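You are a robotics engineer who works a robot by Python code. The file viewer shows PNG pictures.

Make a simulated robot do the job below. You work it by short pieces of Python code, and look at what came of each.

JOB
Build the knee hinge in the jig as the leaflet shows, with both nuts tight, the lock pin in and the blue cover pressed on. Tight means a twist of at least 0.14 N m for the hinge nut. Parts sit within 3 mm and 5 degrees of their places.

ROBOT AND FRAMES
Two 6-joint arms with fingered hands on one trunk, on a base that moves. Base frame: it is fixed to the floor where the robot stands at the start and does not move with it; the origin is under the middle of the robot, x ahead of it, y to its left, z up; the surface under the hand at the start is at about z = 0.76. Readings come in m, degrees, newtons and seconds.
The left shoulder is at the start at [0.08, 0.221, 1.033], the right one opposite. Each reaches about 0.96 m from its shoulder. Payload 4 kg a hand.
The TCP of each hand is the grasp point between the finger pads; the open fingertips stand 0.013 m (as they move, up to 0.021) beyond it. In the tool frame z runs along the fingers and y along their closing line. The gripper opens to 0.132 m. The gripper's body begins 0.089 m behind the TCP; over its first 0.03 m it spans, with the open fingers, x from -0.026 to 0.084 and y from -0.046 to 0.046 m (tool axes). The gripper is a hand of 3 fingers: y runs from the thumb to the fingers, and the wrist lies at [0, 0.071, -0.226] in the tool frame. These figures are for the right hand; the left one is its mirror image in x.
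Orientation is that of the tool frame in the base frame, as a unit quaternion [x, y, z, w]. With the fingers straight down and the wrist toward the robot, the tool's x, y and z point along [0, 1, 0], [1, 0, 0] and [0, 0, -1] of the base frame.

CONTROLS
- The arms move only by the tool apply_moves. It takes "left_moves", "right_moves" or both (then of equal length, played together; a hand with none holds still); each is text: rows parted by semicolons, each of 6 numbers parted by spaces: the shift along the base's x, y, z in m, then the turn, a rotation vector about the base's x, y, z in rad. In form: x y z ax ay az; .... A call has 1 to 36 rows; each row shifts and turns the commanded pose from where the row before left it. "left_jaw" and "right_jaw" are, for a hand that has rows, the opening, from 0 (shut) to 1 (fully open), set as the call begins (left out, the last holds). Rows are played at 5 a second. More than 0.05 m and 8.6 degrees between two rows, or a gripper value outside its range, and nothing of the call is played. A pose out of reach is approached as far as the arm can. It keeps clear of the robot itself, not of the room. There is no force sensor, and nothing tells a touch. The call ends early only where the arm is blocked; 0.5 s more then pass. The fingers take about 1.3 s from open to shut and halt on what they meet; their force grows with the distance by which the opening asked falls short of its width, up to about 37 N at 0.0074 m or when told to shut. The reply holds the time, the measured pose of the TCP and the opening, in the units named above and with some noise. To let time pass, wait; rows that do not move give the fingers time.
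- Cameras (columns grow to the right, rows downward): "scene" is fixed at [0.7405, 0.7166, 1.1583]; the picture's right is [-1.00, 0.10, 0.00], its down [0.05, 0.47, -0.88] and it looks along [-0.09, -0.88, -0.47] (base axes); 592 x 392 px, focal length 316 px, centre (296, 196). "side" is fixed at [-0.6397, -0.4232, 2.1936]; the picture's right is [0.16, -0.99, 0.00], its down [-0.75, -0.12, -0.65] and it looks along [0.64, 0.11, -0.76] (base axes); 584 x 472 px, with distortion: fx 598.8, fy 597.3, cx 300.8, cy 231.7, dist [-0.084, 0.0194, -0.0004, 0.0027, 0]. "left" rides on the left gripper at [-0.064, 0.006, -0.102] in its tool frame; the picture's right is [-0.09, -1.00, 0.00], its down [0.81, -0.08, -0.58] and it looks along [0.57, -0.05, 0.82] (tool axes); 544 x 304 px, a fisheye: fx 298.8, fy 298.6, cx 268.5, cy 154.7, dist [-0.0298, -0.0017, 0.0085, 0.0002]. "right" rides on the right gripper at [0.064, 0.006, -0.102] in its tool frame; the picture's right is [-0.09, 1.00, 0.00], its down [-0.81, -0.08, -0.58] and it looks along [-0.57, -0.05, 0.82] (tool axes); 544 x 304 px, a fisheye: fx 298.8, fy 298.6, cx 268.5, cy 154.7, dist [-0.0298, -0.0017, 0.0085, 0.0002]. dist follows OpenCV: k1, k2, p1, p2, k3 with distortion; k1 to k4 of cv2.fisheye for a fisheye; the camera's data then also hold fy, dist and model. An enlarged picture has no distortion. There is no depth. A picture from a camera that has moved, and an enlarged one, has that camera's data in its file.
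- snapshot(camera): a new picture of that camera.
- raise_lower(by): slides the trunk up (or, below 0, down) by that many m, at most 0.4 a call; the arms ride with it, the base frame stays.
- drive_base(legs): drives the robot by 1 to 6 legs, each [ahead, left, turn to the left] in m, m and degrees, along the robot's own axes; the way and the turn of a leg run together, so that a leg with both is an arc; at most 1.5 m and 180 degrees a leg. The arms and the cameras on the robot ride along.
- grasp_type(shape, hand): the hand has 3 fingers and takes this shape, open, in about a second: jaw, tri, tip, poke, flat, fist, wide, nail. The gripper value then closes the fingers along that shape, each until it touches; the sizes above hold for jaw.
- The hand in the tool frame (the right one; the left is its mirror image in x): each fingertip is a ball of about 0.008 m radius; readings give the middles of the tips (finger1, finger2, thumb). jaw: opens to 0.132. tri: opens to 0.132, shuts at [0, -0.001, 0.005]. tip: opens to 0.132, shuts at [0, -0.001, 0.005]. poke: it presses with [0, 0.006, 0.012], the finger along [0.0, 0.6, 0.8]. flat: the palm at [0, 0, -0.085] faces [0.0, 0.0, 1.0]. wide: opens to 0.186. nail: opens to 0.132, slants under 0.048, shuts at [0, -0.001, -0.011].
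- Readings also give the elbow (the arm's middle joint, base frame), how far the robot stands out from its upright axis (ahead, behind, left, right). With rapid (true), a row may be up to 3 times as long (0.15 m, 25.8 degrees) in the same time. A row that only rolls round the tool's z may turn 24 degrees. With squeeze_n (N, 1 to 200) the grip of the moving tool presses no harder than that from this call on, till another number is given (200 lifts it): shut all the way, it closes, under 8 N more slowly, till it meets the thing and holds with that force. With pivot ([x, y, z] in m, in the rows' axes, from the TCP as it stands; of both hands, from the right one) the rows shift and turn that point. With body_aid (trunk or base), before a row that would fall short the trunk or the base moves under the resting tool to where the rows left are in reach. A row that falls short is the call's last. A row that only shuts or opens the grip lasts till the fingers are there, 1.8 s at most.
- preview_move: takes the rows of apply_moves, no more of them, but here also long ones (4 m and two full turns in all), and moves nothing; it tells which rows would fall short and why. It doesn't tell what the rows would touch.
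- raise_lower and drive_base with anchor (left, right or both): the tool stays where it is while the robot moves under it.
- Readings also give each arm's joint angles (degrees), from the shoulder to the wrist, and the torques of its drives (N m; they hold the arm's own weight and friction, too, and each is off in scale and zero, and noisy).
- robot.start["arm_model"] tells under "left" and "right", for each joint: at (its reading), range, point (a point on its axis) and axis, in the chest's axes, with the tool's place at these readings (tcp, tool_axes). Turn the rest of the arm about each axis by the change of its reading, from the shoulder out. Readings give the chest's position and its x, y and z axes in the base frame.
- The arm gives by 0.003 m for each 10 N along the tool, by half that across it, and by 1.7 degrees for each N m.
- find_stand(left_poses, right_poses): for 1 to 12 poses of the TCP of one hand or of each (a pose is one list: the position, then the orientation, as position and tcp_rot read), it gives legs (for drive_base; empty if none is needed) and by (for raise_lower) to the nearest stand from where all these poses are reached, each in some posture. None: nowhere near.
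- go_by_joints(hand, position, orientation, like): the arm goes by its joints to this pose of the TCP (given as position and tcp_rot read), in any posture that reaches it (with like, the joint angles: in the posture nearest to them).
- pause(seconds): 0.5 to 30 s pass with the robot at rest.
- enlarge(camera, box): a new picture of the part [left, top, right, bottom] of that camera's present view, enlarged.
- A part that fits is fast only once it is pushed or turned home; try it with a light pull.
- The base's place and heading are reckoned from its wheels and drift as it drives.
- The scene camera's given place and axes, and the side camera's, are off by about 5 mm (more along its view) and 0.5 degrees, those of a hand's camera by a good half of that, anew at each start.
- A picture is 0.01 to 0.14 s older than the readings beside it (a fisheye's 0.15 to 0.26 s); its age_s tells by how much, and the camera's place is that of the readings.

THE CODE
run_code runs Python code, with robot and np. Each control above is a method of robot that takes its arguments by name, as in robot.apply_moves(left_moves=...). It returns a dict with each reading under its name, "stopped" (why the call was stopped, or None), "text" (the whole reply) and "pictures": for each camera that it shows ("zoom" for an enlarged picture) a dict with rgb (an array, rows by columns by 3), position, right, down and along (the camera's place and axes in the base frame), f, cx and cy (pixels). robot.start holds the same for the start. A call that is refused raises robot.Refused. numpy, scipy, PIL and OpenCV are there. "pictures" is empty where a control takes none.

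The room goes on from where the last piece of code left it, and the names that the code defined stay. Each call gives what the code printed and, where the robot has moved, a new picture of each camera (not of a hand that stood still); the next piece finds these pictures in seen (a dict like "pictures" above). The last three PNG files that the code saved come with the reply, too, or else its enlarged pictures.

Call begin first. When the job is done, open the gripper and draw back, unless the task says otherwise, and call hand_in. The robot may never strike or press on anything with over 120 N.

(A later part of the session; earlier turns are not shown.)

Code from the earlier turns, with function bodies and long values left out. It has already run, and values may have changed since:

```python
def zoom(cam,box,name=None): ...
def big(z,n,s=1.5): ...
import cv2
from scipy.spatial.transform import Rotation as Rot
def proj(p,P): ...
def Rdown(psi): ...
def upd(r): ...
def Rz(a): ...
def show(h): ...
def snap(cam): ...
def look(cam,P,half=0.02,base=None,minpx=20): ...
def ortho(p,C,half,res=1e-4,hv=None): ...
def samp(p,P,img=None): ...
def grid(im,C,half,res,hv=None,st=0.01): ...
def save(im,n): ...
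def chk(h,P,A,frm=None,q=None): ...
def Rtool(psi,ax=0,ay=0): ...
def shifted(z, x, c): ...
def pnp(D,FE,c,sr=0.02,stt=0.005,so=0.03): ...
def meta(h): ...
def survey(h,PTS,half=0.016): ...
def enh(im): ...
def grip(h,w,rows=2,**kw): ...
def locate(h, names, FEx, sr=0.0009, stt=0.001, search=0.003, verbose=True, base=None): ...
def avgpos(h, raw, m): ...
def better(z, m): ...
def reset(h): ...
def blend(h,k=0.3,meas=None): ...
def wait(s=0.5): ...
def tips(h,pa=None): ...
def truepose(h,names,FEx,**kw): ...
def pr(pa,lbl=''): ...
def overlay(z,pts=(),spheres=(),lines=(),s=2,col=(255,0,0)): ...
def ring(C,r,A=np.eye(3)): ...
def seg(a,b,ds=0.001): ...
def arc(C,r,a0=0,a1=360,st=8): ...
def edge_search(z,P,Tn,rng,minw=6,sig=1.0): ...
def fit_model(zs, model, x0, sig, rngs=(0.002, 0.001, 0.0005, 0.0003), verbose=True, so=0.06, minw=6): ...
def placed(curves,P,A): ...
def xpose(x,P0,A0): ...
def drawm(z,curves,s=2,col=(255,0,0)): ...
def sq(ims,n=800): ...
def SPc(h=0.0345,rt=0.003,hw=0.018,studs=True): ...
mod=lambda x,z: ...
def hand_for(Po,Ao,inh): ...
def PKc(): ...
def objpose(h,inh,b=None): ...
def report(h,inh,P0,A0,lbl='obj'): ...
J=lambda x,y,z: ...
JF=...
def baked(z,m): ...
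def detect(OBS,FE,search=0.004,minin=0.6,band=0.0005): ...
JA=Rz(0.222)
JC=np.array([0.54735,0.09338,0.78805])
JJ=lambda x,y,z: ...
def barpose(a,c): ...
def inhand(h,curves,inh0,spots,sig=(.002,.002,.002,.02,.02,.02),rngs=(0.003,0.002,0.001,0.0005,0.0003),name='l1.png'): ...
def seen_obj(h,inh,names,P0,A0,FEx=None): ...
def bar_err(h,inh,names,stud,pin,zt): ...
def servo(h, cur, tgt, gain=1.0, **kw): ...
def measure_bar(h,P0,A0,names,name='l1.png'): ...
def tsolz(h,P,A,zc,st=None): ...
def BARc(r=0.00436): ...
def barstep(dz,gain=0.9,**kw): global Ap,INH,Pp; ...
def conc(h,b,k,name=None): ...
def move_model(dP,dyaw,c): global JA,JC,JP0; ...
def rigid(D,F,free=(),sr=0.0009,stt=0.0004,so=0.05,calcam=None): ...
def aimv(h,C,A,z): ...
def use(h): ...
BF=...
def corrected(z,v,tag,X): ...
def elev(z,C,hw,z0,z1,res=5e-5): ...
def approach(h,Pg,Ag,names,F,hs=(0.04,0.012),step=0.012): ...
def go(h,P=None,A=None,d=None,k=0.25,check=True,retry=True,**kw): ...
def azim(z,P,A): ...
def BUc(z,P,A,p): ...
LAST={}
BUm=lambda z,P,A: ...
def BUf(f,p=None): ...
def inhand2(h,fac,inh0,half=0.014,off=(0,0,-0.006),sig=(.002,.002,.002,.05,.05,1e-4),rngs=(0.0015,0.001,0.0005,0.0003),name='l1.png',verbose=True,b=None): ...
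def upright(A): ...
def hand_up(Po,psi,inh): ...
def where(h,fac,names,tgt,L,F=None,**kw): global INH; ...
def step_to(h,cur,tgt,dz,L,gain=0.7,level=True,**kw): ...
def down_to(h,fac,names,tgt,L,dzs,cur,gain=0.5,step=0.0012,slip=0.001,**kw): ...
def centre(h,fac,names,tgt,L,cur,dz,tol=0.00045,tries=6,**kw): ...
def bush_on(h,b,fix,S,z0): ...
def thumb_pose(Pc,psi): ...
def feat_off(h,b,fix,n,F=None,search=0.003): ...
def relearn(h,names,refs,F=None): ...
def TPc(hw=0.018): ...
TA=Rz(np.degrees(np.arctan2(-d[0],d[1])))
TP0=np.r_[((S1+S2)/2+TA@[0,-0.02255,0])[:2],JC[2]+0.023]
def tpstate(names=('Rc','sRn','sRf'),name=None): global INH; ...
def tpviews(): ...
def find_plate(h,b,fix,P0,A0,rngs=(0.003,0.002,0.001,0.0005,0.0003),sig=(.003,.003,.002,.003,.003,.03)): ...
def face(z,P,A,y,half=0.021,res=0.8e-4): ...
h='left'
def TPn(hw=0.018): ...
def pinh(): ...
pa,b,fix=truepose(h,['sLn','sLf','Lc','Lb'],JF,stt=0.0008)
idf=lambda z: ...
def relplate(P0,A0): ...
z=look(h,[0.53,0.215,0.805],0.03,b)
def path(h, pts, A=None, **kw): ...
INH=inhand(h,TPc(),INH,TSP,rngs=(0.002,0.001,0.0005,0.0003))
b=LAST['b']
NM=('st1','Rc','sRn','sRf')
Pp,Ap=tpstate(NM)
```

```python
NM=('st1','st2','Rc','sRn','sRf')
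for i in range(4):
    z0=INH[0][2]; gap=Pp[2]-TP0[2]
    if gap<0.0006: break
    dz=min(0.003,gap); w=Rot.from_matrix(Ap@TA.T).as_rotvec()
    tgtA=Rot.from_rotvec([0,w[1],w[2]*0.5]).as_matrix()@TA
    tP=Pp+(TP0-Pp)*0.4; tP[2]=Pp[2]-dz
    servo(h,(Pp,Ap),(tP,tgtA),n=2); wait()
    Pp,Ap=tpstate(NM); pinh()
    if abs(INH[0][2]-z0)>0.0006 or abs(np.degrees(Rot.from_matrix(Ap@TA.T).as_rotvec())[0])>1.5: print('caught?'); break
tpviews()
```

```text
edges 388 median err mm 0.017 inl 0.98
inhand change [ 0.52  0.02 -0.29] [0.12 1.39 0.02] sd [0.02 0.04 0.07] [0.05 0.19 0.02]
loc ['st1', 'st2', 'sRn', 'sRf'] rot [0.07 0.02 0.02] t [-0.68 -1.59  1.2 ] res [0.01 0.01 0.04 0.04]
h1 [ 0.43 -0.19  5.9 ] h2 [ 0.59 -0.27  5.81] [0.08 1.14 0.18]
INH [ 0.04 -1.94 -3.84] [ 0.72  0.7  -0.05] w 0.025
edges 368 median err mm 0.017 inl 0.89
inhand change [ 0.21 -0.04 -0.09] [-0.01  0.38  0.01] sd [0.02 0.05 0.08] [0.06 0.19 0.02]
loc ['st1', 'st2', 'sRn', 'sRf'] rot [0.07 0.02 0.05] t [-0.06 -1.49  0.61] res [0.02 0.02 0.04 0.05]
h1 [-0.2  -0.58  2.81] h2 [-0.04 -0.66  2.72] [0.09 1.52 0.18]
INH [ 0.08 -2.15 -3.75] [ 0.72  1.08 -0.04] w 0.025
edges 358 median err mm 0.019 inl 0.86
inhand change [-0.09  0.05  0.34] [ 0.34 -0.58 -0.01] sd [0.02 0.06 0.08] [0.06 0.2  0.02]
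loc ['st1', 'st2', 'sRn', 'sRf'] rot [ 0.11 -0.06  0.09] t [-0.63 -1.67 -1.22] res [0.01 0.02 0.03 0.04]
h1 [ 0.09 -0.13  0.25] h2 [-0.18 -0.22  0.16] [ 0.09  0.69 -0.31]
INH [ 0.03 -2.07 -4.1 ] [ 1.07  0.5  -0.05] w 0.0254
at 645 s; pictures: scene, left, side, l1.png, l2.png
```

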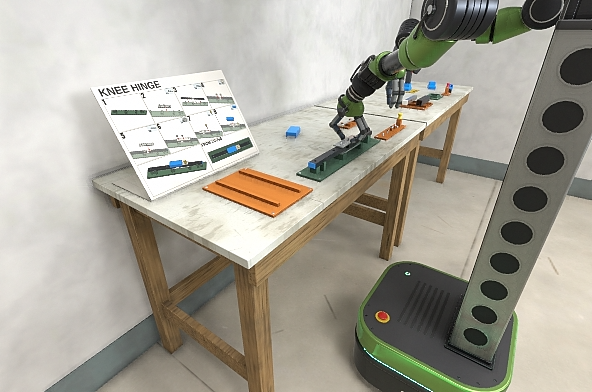

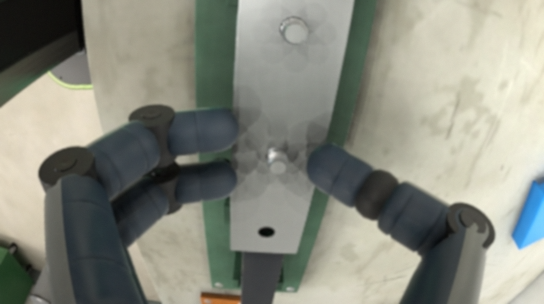

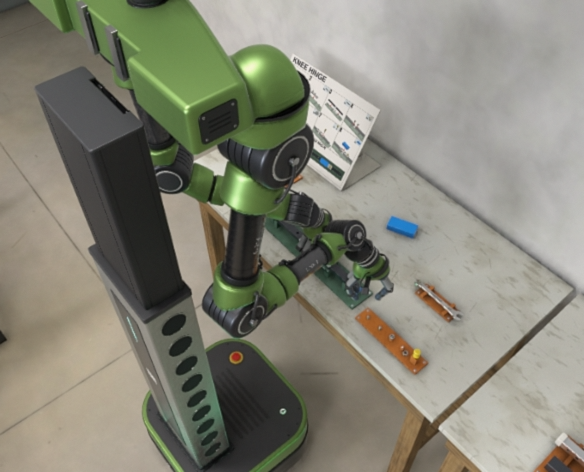

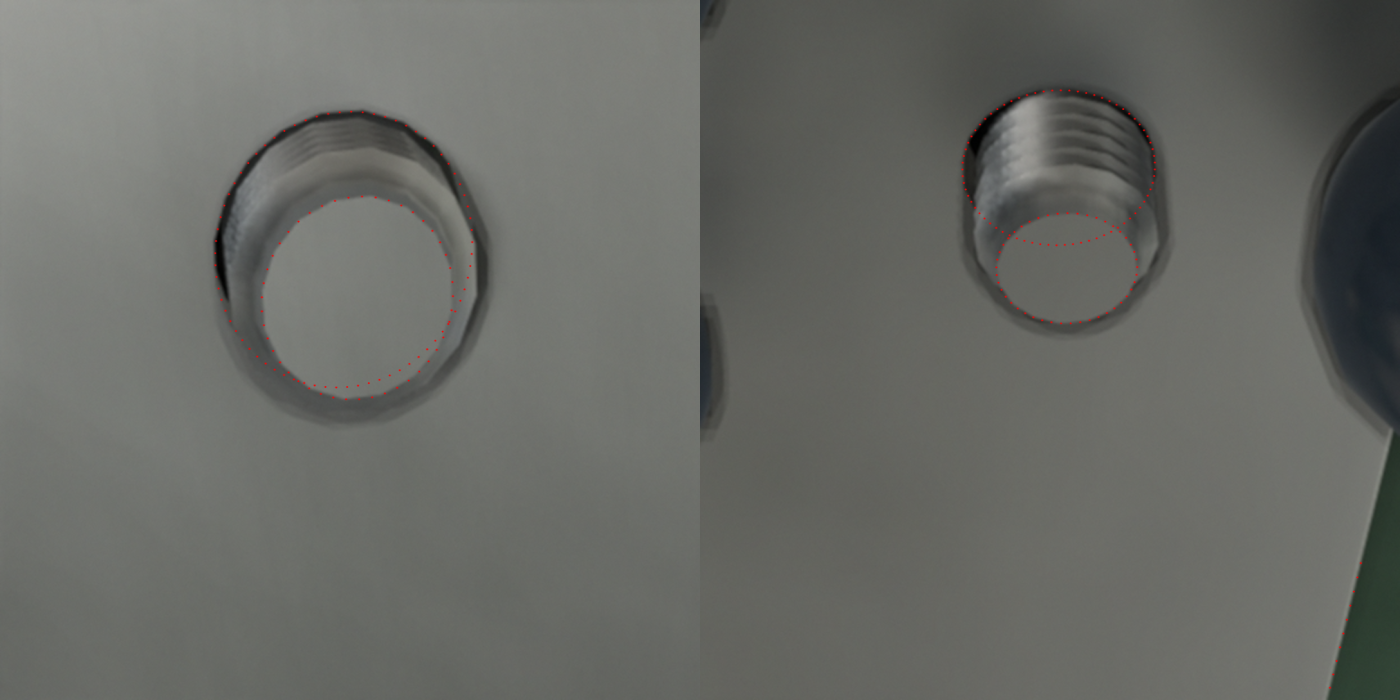

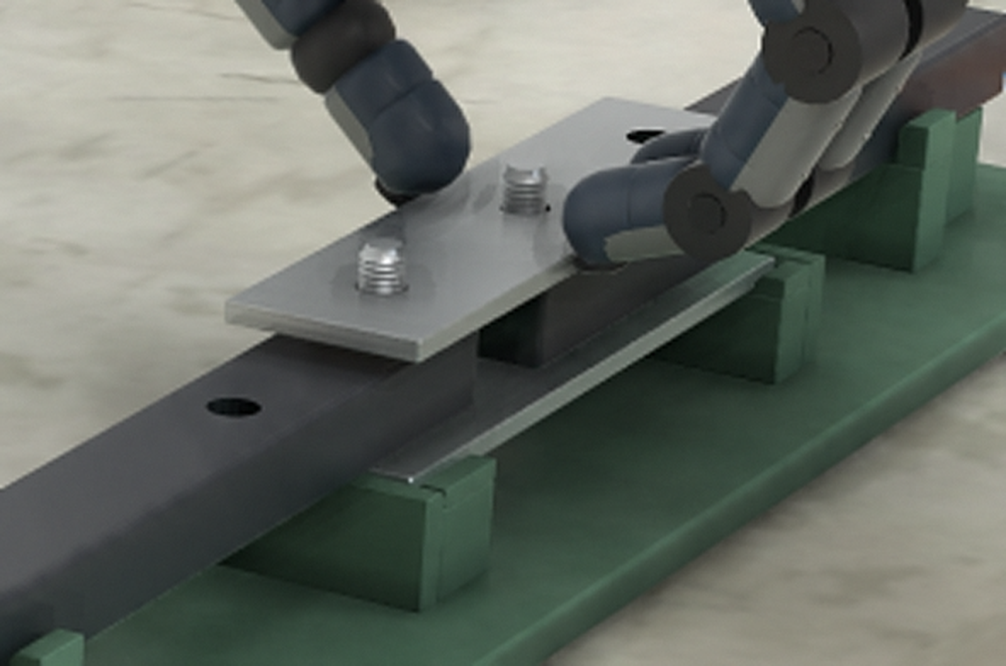

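```python
grip(h,0.042,squeeze_n=200); wait()
go(h,d=[0,0,0.03],k=0,step=0.008); wait(); reset(h)
r=upd(robot.grasp_type(shape='jaw',hand='left')); reset(h)
# camera straight over the lock hole
Hh=JF['hole'][0].copy(); A=Rtool(190,0,-12); cp=A@np.array([-0.064,0.006,-0.102]); Pc=np.r_[Hh[:2]-cp[:2],0.85]; print(Pc,chk(h,Pc,A))
go(h,Pc,A); wait()
b,fix=locate(h,NM,JF,stt=0.0006)
Pp,Ap,zs=find_plate(h,b,fix,TP0,TA,rngs=(0.001,0.0005,0.0003))
z=fix(look(h,Hh+[0,0,0.02],0.008,b)); print(z['position'])
save(drawm(z,[arc(Pp+Ap@[0,-0.04955,0],0.0043),arc(JF['Rb'][0],0.0043),arc(Hh,0.0043)]),'l1.png')
big(zoom('scene',[322,130,372,163]),'l2.png',1.7)
save(cv2.resize(b['rgb'],None,fx=2.2,fy=2.2,interpolation=cv2.INTER_CUBIC),'l3.png')
```

```text
[ 0.5597 -0.0113  0.85  ] (np.float64(46.8), array([ -53.5,   17.6,    0. ,   54.7,  -43.9,  -68.2, -106. ]), np.float64(1.183))
!! off by 6.7 mm 1.0 deg ['left hand out of reach, approached as far as the arm can: row 4 (row 4: the arm would meet the other arm; short by 0.007 m and 1.0 degrees)', "left joints allow a turn about the tool's z of: [50.0, 0.0]"]
!! off by 7.4 mm 1.0 deg ['left hand out of reach, approached as far as the arm can: row 1 (row 1: the arm would meet the other arm; short by 0.008 m and 1.0 degrees)', "left joints allow a turn about the tool's z of: [50.0, 0.0]"]
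Traceback (most recent call last):
  File "code123", line 7, in <module>
    go(h,Pc,A); wait()
    ~~^^^^^^^^
  File "code68", line 14, in go
    if retry and ep<0.03: return go(h,P,A,k=k,check=check,retry=False)
                                 ~~^^^^^^^^^^^^^^^^^^^^^^^^^^^^^^^^^^^
  File "code68", line 15, in go
    raise RuntimeError('hand is not where it was sent')
RuntimeError: hand is not where it was sent
at 652 s; pictures: scene, left, side
```

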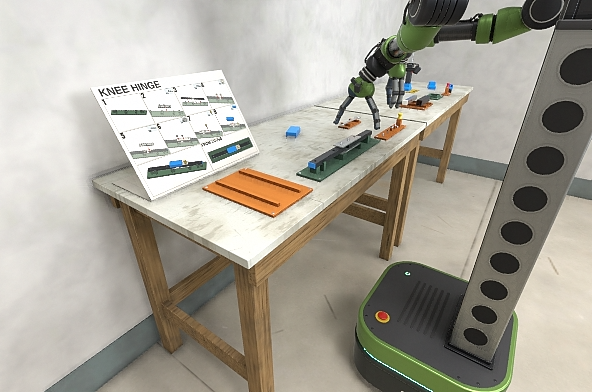

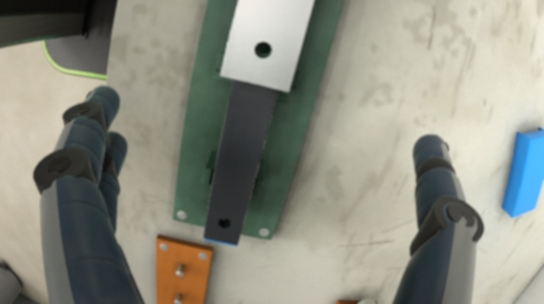

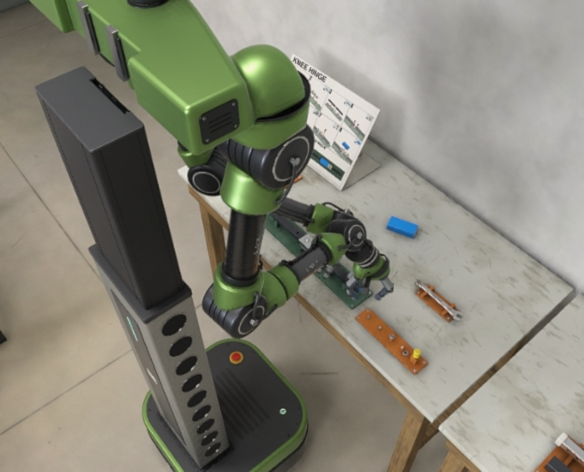

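```python
reset('left'); go('left',[0.52,0.20,0.92],Rdown(200),astep=7); go('left',[0.50,0.42,0.93],Rdown(245),astep=7); show('left')
use('right'); h='right'; S1=JF['st1'][0]; S2=JF['st2'][0]; Hh=JF['hole'][0].copy(); reset(h)
TP0=(S1+S2)/2; TP0=JC+JA@np.array([0,-0.0227,0.023]); TA=JA.copy(); print(TP0,S1,S2,Hh)
A=Rtool(170,0,12); cp=A@np.array([0.064,0.006,-0.102]); Pc=np.r_[Hh[:2]-cp[:2],0.85]; print(Pc,chk(h,Pc,A))
go(h,Pc+[0,0,0.04],A); go(h,Pc,A); wait()
b,fix=locate(h,('st1','st2','sLn','sLf','Lb','Lc','sRn','sRf'),JF,stt=0.0008)
Pp,Ap,zs=find_plate(h,b,fix,TP0,TA,rngs=(0.001,0.0005,0.0003))
z=fix(look(h,Hh+[0,0,0.02],0.008,b)); print(z['position'])
save(drawm(z,[arc(Pp+Ap@[0,-0.04955,0],0.0043),arc(JF['Rb'][0],0.0043),arc(Hh,0.0043)]),'l1.png')
big(zoom('scene',[322,130,372,163]),'l2.png',1.7)
save(cv2.resize(b['rgb'],None,fx=2.2,fy=2.2,interpolation=cv2.INTER_CUBIC),'l3.png')
```

```text
!! off by 3.3 mm 0.2 deg ["left joints allow a turn about the tool's z of: [30.0, -80.0]"]
!! off by 3.9 mm 0.4 deg ["left joints allow a turn about the tool's z of: [30.0, -70.0]"]
left P [0.4996 0.4204 0.9307] psi 244.83 z-axis [ 0.0059  0.0008 -1.    ] w 0.1317 q [11.7, -19.2, 0.0, 110.2, -33.5, -67.6, -120.7] t 659.7
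[0.5452 0.0775 0.809 ] [0.5441 0.1251 0.8166] [0.5451 0.075  0.8167] [0.546  0.0279 0.786 ]
[0.559  0.0676 0.85  ] (np.float64(43.1), array([ -43.4,    3.1,    0. ,   74.2,  -42.1,  -66. , -116.5]), np.float64(1.178))
loc ['sLn', 'Lb'] rot [-0.02 -0.01 -0.35] t [-3.27  0.25 -1.93] res [0.02 0.02]
edges 140 median err mm 0.068 inl 0.67
[544.3556  78.1407 808.2786] yaw 0.69 [-0.0032  0.005 ] [0.0302 0.0583 0.1984]
[0.5466 0.029  0.9654]
at 664 s; pictures: scene, right, left, side, l1.png, l2.png, l3.png
```

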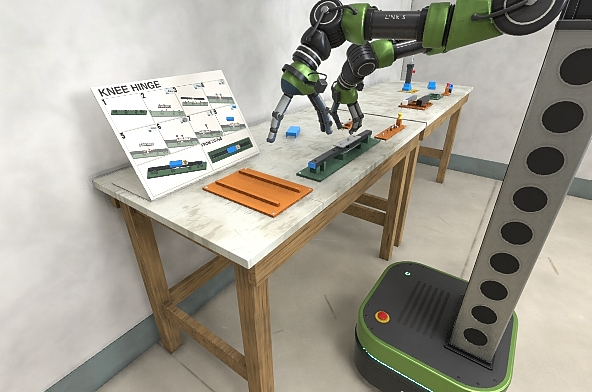

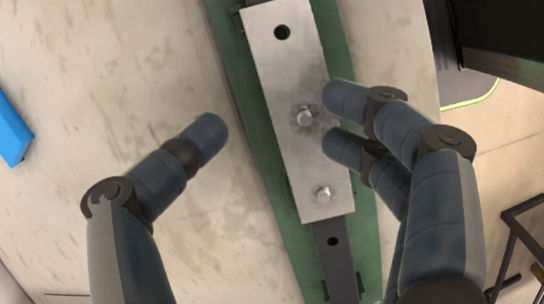

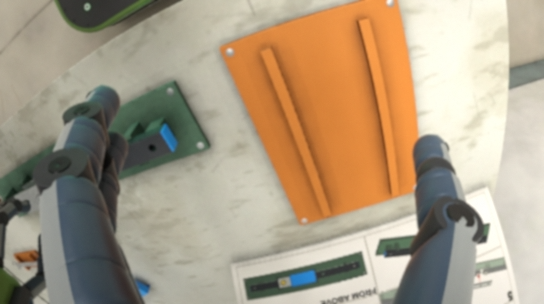

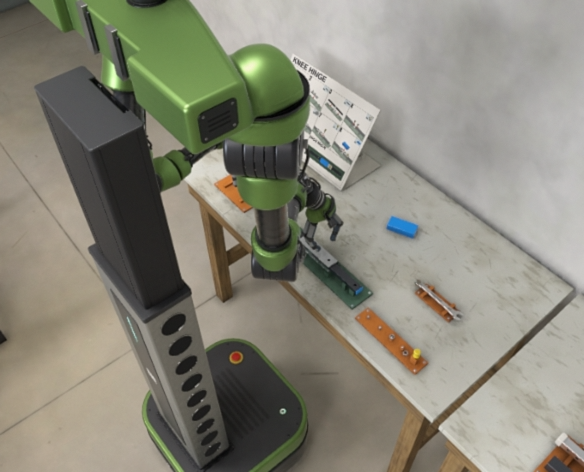

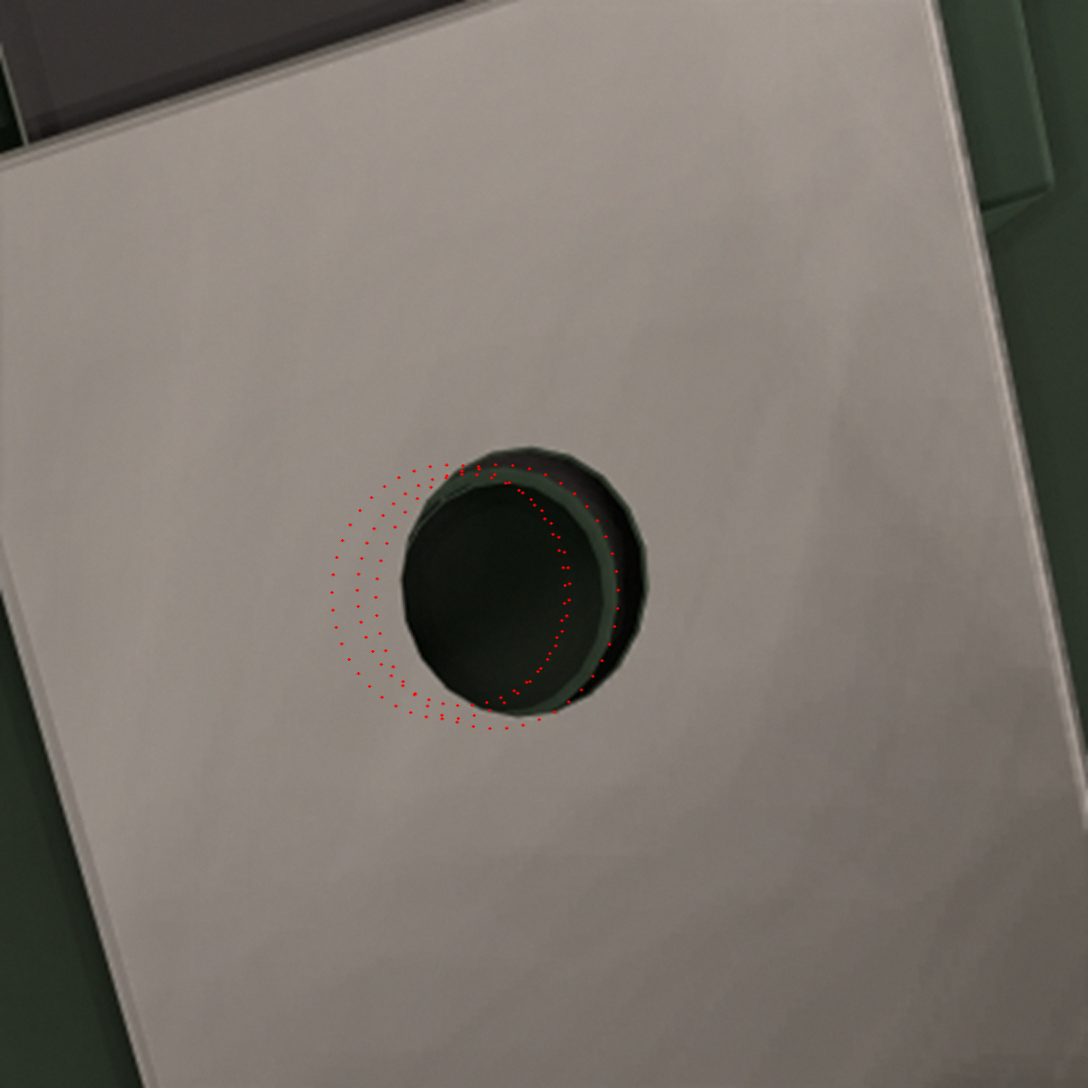

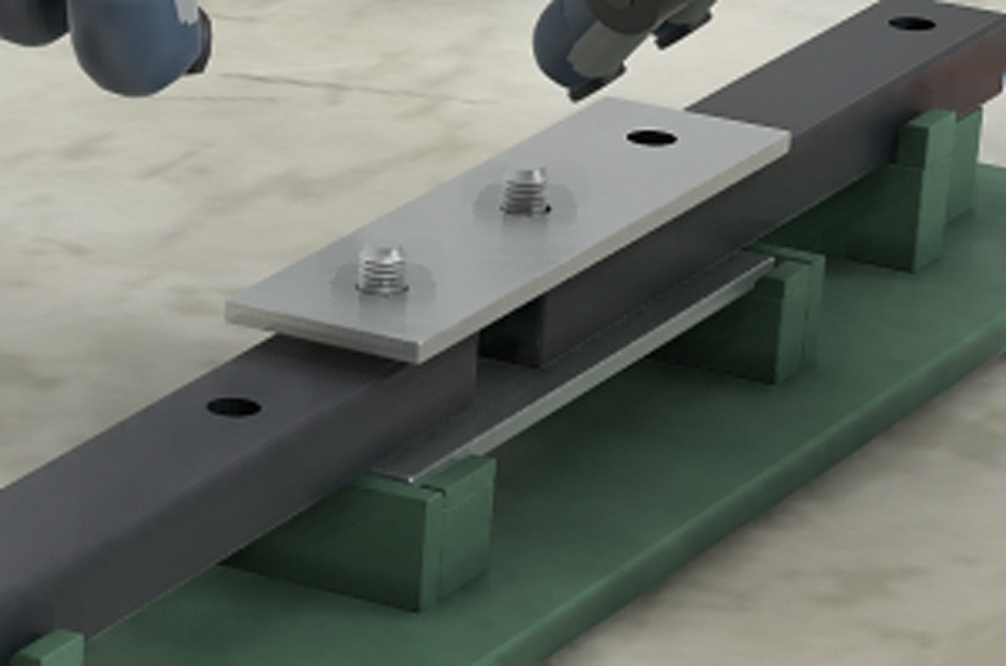

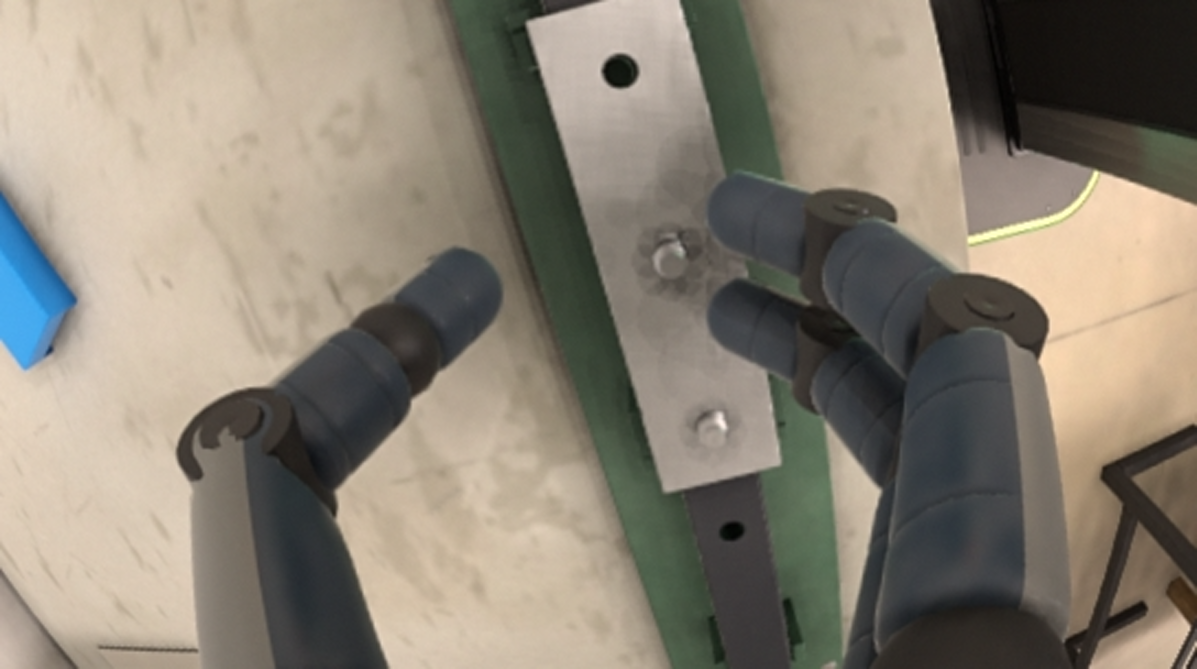

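```python
PL={'P':TP0.copy(),'A':TA.copy()}
def plate_curves():
    hw=0.0179
    return [seg((s*hw,-0.065,-0.0001),(s*hw,0.065,-0.0001),0.0015) for s in(1,-1)]+[seg((-0.016,s*0.0673,-0.0001),(0.016,s*0.0673,-0.0001)) for s in (1,-1)]
def fcurve(n,F=None,st=8):
    F=F or JF; return [arc(F[n][0],F[n][1],st=st)]
def spots(names,F=None):
    out=[]
    for n in names:
        if n=='lock': out.append((n,PL['P']+PL['A']@[0,-0.04955,0],0.008,placed([arc((0,-0.04955,0),0.0043,st=6)],PL['P'],PL['A'])))
        else: FF=F or JF; out.append((n,FF[n][0],0.008,fcurve(n,FF)))
    return out
def find_circle(z,cv,search):
    # coarse search of a closed curve's shift in its plane
    P,T=cv; N=np.cross(T,[0,0,1.]); img=cv2.GaussianBlur(z['rgb'].astype(np.float32),(0,0),1.2)
    g=np.arange(-search,search+1e-9,0.0002); G=np.array([(x,y,0) for x in g for y in g])
    a=samp(z,(G[:,None]+(P+N*0.0002)[None]).reshape(-1,3),img); b=samp(z,(G[:,None]+(P-N*0.0002)[None]).reshape(-1,3),img)
    e=np.sqrt(np.linalg.norm(a-b,axis=-1).reshape(len(G),-1)).mean(1); return G[e.argmax()],e.max()
def obs_circle(z,cv,search=0.003):
    d,s=find_circle(z,cv,search)
    try: x,sd=fit_model([z],lambda x,z:[(cv[0]+np.r_[x,0],cv[1])],d[:2],(0.001,0.001),(0.0004,0.00025),verbose=False,minw=4)
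    except Exception: return None,0
    m=edge_search(z,cv[0]+np.r_[x,0],cv[1],0.00025,4)
    if m is None: return None,0
    i,q,n,sc=m; e=np.abs(((proj(z,(cv[0]+np.r_[x,0])[i])-q)*n).sum(1)*sc*1e3)
    return np.r_[x,0],(e<0.08).sum()/len(cv[0])
def loc2(h,names,F=None,b=None,search=0.003,sr=0.0015,stt=0.001,minq=0.6,verbose=True):
    b=b or snap(h); D=[]; qs={}
    for n,C,hf,cv in spots(names,F):
        z=look(h,C,hf+search,b)
        if z is None: continue
        d,q=obs_circle(z,cv[0],search); qs[n]=round(float(q),2)
        if q>=minq: D.append((n,z,proj(z,C+d)[0],0,0,C))
    LAST['D']=D; LAST['b']=b
    if not D:
        print('loc: nothing',qs); LAST['fix']=idf; return b,idf
    FF={d[0]:(d[5],0) for d in D}; c=b['position']; x,e=pnp([d[:5] for d in D],FF,c,sr=sr,stt=stt)
    if verbose: print('loc',qs,'rot',np.degrees(x[:3]).round(2),'t',(x[3:]*1e3).round(2),'res',e.round(2))
    fix=lambda z:shifted(z,x,c); LAST['fix']=fix
    return b,fix
PL['P']=TP0+[-0.0004,0,0]; PL['A']=Rz(-0.6)@TA
ALLF=('st1','st2','lock','sLn','sLf','Lb','Lc','Rc','sRn','sRf')
b,fix=loc2(h,ALLF,search=0.004)
```

```text
loc {'st1': 0.4, 'st2': 0.31, 'lock': 0.6, 'sLn': 0.91, 'Lb': 0.47} rot [-0.05  0.01 -0.14] t [-2.03 -0.04 -1.4 ] res [0. 0.]
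at 664 s; pictures: 2369_zoom.png, 2370_zoom.png, 2371_zoom.png
```

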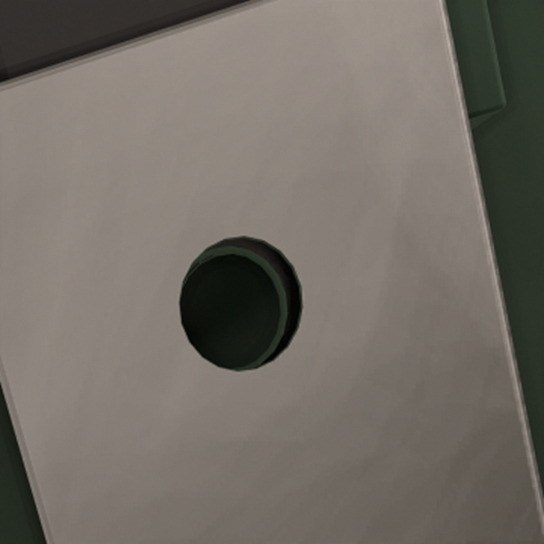

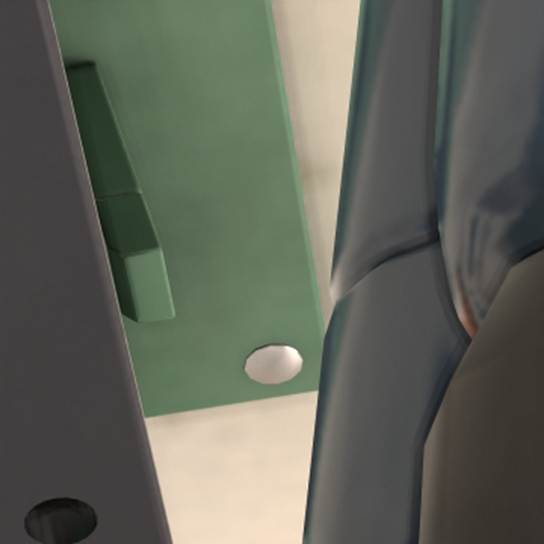

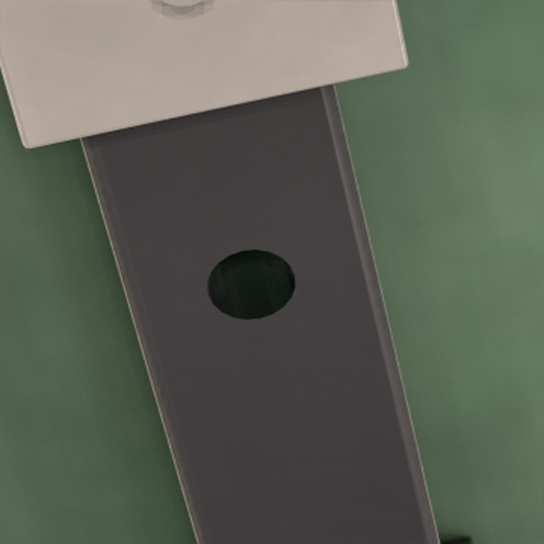

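```python
def obs_circle(z,cv,search=0.003):
    d,s=find_circle(z,cv,search); C=cv[0].mean(0); r0=np.linalg.norm(cv[0][0]-C)
    mod=lambda x,z:[(C+np.r_[x[:2],0]+(cv[0]-C)*(1+x[2]/r0),cv[1])]
    try: x,sd=fit_model([z],mod,np.r_[d[:2],0],(0.001,0.001,0.0001),(0.0004,0.00025),verbose=False,minw=4)
    except Exception: return None,0
    P=mod(x,z)[0][0]; m=edge_search(z,P,cv[1],0.00025,4)
    if m is None: return None,0
    i,q,n,sc=m; e=np.abs(((proj(z,P[i])-q)*n).sum(1)*sc*1e3); LAST['cx']=x; LAST['cv']=mod(x,z)
    return np.r_[x[:2],0],(e<0.11).sum()/len(cv[0])*(abs(x[2])<0.0003)
ims=[]
for n,C,hf,cv in spots(('st1','st2','lock','Lb')):
    z=look(h,C,0.008,b); d,q=obs_circle(z,cv[0],0.004); print(n,d*1e3,q,LAST['cx']*1e3); ims.append(drawm(z,LAST['cv']))
save(sq(ims,450),'l1.png')
```

```text
st1 [ 1.5533 -4.1567  0.    ] 0.5111111111111111 [ 1.5533 -4.1567 -0.0106]
st2 [ 1.6465 -2.4019  0.    ] 0.4 [ 1.6465 -2.4019  0.0423]
lock [2.0391 0.2136 0.    ] 1.0 [2.0391 0.2136 0.0683]
Lb [2.3201 1.5048 0.    ] 1.0 [2.3201 1.5048 0.0947]
at 664 s; pictures: l1.png
```

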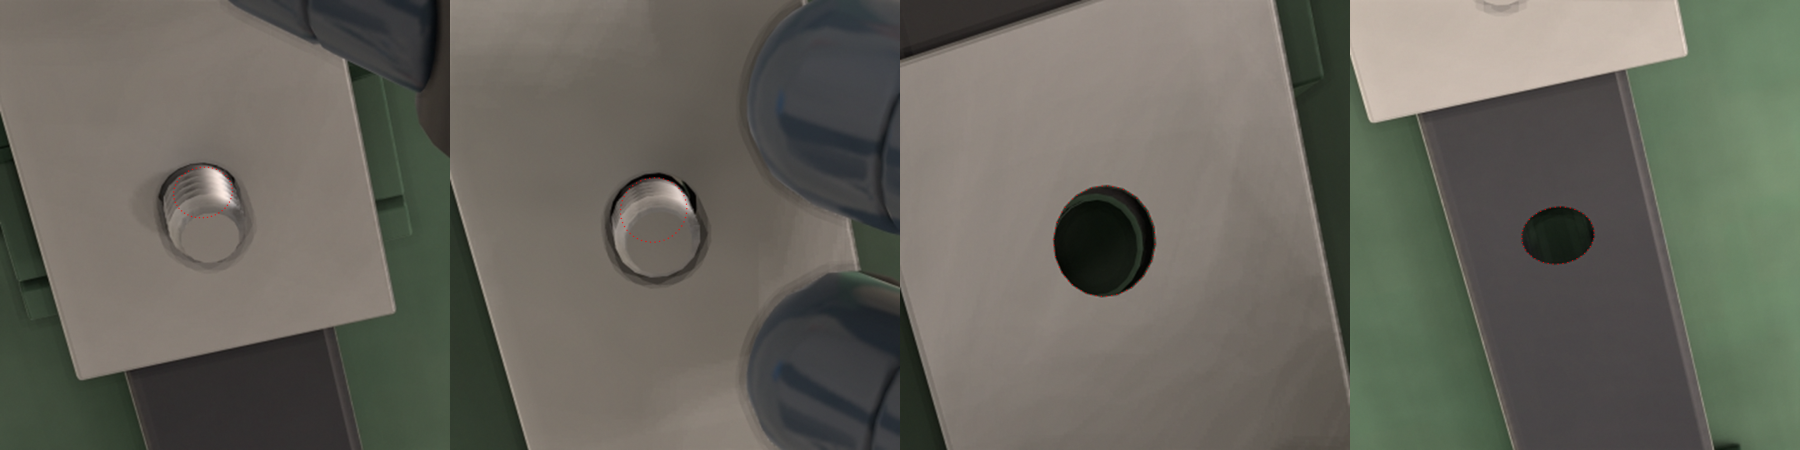

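```python
COARSE=('lock','sLn','sLf','Lb','Lc','Rc','sRn','sRf')
def loc3(h,fine=('st1','st2'),verbose=True,search=0.003,b=None,names=COARSE):
    b,fix=loc2(h,names,search=search,verbose=False,b=b); D=list(LAST['D']); qs={}
    for n,C,hf,cv in spots(fine):
        z=look(h,C,0.008,b)
        if z is None: continue
        zf=fix(z); d,q=obs_circle(zf,cv[0],0.0006); qs[n]=round(float(q),2)
        if q>=0.6: D.append((n,z,proj(zf,C+d)[0],0,0,C))
    LAST['D']=D
    if not D: return b,idf
    FF={d[0]:(d[5],0) for d in D}; c=b['position']; x,e=pnp([d[:5] for d in D],FF,c,sr=0.0015,stt=0.001)
    if verbose: print('loc',[d[0] for d in D],qs,'rot',np.degrees(x[:3]).round(2),'t',(x[3:]*1e3).round(2),'res',e.round(2))
    fix=lambda z:shifted(z,x,c); LAST['fix']=fix; LAST['x6']=x
    return b,fix
SV=[]
def sv(tag):
    b,fix=loc3(h,search=0.004); m=meta(h)
    for d in LAST['D']: SV.append((d[0],baked(d[1],m),d[2],0,tag))
sv(0)
Cm=np.r_[(S1+S2)[:2]/2,0.81]
for i,(psi,ay) in enumerate([(185,0),(130,0),(90,0),(40,0),(-10,0),(-70,0)]):
    A=Rtool(psi,0,ay); Pc=np.r_[Cm[:2],0.845]; c=chk(h,Pc,A); print(psi,c[0])
    if c[0]<3: continue
    go(h,Pc,A,astep=8); wait(); sv(i+1)
```

```text
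loc ['lock', 'sLn', 'Lb', 'st1', 'st2'] {'st1': 0.98, 'st2': 0.62} rot [ 0.04 -0.13 -0.11] t [-2.41 -0.39 -1.72] res [0.04 0.03 0.62 0.02 0.17]
185 44.5
loc ['sLn', 'sLf', 'Lb', 'Lc', 'st1'] {'st1': 1.0, 'st2': 0.38} rot [ 0.05 -0.03 -0.08] t [-2.42  0.55 -0.24] res [0.03 0.04 0.6  0.31 0.04]
130 30.9
loc ['lock', 'st1', 'st2'] {'st1': 0.98, 'st2': 0.82} rot [ 0.1   0.06 -0.07] t [-1.53  0.   -1.18] res [0.04 0.02 0.06]
90 12.3
loc ['lock', 'sLn', 'sLf', 'Lb', 'Lc', 'Rc', 'sRn', 'sRf', 'st2'] {'st1': 0.18, 'st2': 0.93} rot [-0.06 -0.13 -0.09] t [-1.89  0.38 -0.93] res [0.33 0.05 0.01 0.68 0.38 0.18 0.1  0.07 0.12]
40 3.1
loc ['lock', 'sRf', 'st1', 'st2'] {'st1': 0.78, 'st2': 0.98} rot [-0.09 -0.13  0.05] t [-0.92  1.59 -0.67] res [0.23 0.02 0.01 0.1 ]
-10 3.1
loc ['lock', 'Rc', 'sRn', 'sRf', 'st1', 'st2'] {'st1': 1.0, 'st2': 0.98} rot [-0.07 -0.04  0.06] t [-0.04 -0.27 -0.3 ] res [0.35 0.14 0.03 0.06 0.05 0.01]
-70 12.4
loc ['sLn', 'Lb', 'Lc', 'Rc', 'sRn', 'sRf', 'st1', 'st2'] {'st1': 0.96, 'st2': 0.84} rot [ 0.05 -0.29 -0.06] t [-0.71 -0.64  0.83] res [0.06 0.68 0.38 0.17 0.05 0.32 0.13 0.13]
at 677 s; pictures: scene, right, side, 2441_zoom.png, 2442_zoom.png, 2443_zoom.png
```

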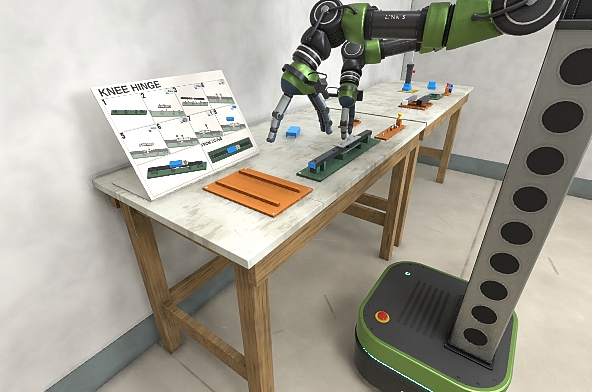

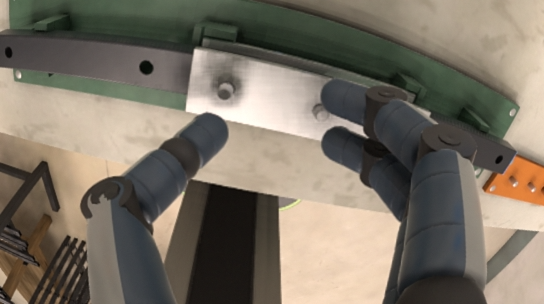

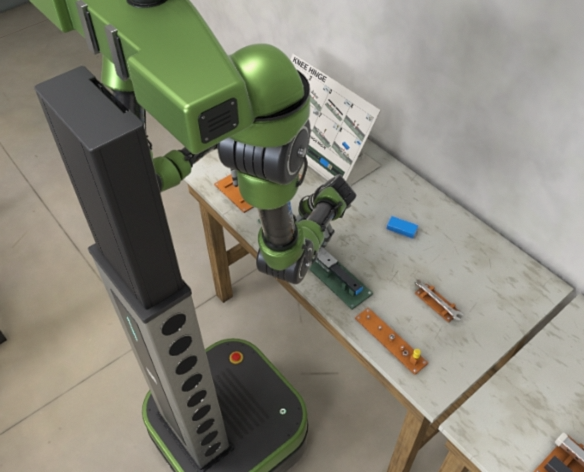

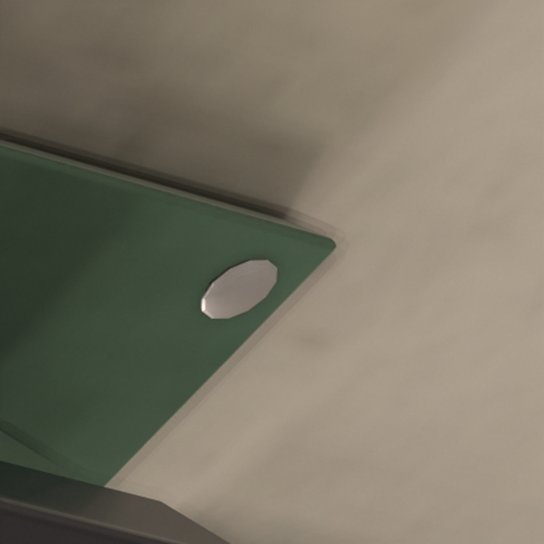

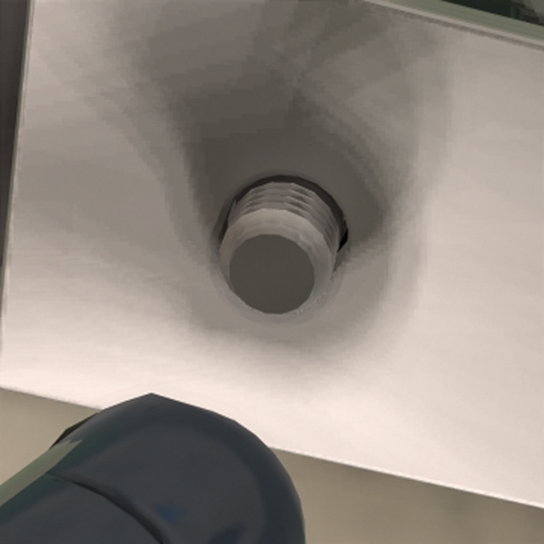

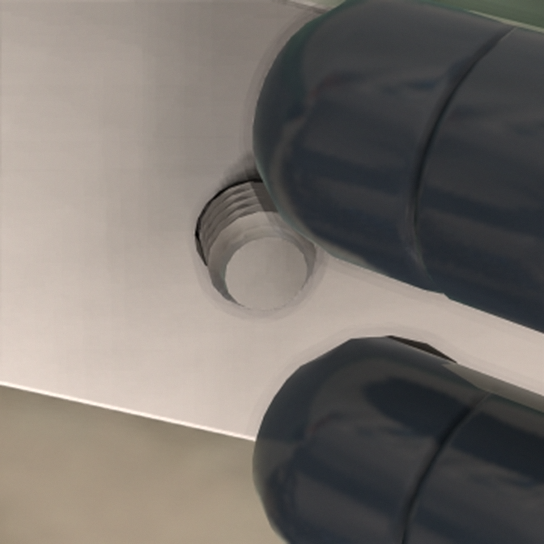

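```python
JF['lock']=(PL['P']+PL['A']@[0,-0.04955,0],0.0043,1)
x4,cal,fr,Xv=rigid(SV,JF,free=('lock','Lb','Lc','Rc','st1','st2'),stt=0.0006)
for k,v in fr.items(): print(k,(v*1e3).round(2))
for k,v in Xv.items(): print(k,np.degrees(v[:3]).round(2),(v[3:]*1e3).round(2))
```

```text
shift [0.71 0.05 0.34] +- [0.24 0.26 0.24] yaw 0.035 median res 0.023 bad []
view rms rot [0.033 0.013 0.035] t [0.66 0.43 0.3 ]
lock [ 0.57 -0.29 -0.16]
Lb [ 0.92  0.05 -0.14]
Lc [-0.22  0.18 -0.11]
Rc [ 0.06  0.15 -0.09]
st1 [ 0.41  0.14 -0.11]
st2 [ 0.35  0.01 -0.1 ]
0 [-0.04 -0.01 -0.  ] [-0.3  -0.38 -0.59]
1 [0.04 0.01 0.07] [-0.48 -0.24 -0.06]
2 [-0.    0.01  0.  ] [-0.66  0.03  0.16]
3 [-0.05 -0.   -0.04] [-0.6   0.3   0.16]
4 [-0.04 -0.01  0.03] [0.15 0.82 0.23]
5 [-0.03 -0.   -0.  ] [ 0.76  0.03 -0.26]
6 [ 0.03 -0.03 -0.02] [ 1.14 -0.55  0.36]
at 677 s; pictures: none, as the robot has not moved
```

```python
for k,v in fr.items(): JF[k]=(JF[k][0]+v,)+tuple(JF[k][1:])
for k in ('hole','Rb'): JF[k]=(JF[k][0]+np.array([0.0003,0,-0.0001]),)+tuple(JF[k][1:])
move_model(x4[:3],np.degrees(x4[3]),JC.copy())
for k in BF: BF[k]=(BF[k][0]+x4[:3],)+tuple(BF[k][1:])
S1=JF['st1'][0]; S2=JF['st2'][0]; print(S1,S2,JF['lock'][0],JF['hole'][0],JF['Rb'][0])
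def spots(names,F=None):
    FF=F or JF; return [(n,FF[n][0],0.008,fcurve(n,FF)) for n in names]
go(h,[0.53,0.02,0.85],Rdown(30),astep=8); go(h,[0.52,-0.10,0.86],Rdown(150),astep=8)
N1=BF['n1'][0]; go(h,np.r_[N1[:2],0.83],Rdown(150),jaw=0.03/0.132); wait()
b,fix=loc2(h,('r1','r2','r3','r4','pin','n1','n2'),BF)
save(cv2.resize(b['rgb'],None,fx=2.2,fy=2.2,interpolation=cv2.INTER_CUBIC),'l1.png')
ims=[]
for n in ('n1','n2'):
    z=fix(look(h,BF[n][0],0.014,b)); ims.append(grid(enh(ortho(z,BF[n][0],0.018,res=5e-5)),BF[n][0],0.018,5e-5,st=0.005))
save(np.hstack(ims),'l2.png')
```

```text
[0.5452 0.1252 0.8168] [0.5462 0.0751 0.8169] [0.5464 0.0277 0.8092] [0.547  0.028  0.7863] [0.5476 0.028  0.8023]
Traceback (most recent call last):
  File "code129", line 9, in <module>
    go(h,[0.53,0.02,0.85],Rdown(30),astep=8); go(h,[0.52,-0.10,0.86],Rdown(150),astep=8)
    ~~^^^^^^^^^^^^^^^^^^^^^^^^^^^^^^^^^^^^^^
  File "code68", line 6, in go
    if c[0]<1.5: raise RuntimeError(f'joint limit {c}')
                 ^^^^^^^^^^^^^^^^^^^^^^^^^^^^^^^^^^^^^^
RuntimeError: joint limit (np.float64(-2.0), array([ -27.4,    8.3,    0. ,   68.6,   -1.4, -117. ,   -2.2]), np.float64(1.184))
at 677 s; pictures: none, as the robot has not moved
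```

```python
go(h,None,Rdown(40),astep=8); go(h,None,Rdown(150),astep=8); go(h,[0.52,-0.10,0.86],Rdown(150),astep=8)
N1=BF['n1'][0]; go(h,np.r_[N1[:2],0.85],Rdown(150),jaw=0.03/0.132);  go(h,np.r_[N1[:2],0.82]); wait()
b,fix=loc2(h,('r1','r2','r3','r4','pin','n1','n2'),BF)
save(cv2.resize(b['rgb'],None,fx=2.2,fy=2.2,interpolation=cv2.INTER_CUBIC),'l1.png')
ims=[]
for n in ('n1','n2'):
    z=fix(look(h,BF[n][0],0.014,b)); ims.append(grid(enh(ortho(z,BF[n][0],0.018,res=5e-5)),BF[n][0],0.018,5e-5,st=0.005))
save(np.hstack(ims),'l2.png')
```

```text
loc {'r1': 0.2, 'r2': 0.96, 'n1': 0.58, 'n2': 0.58} rot [-0.01 -0.02 -0.02] t [ 0.84 -0.28 -0.04] res [0.]
at 688 s; pictures: scene, right, side, l1.png, l2.png
```

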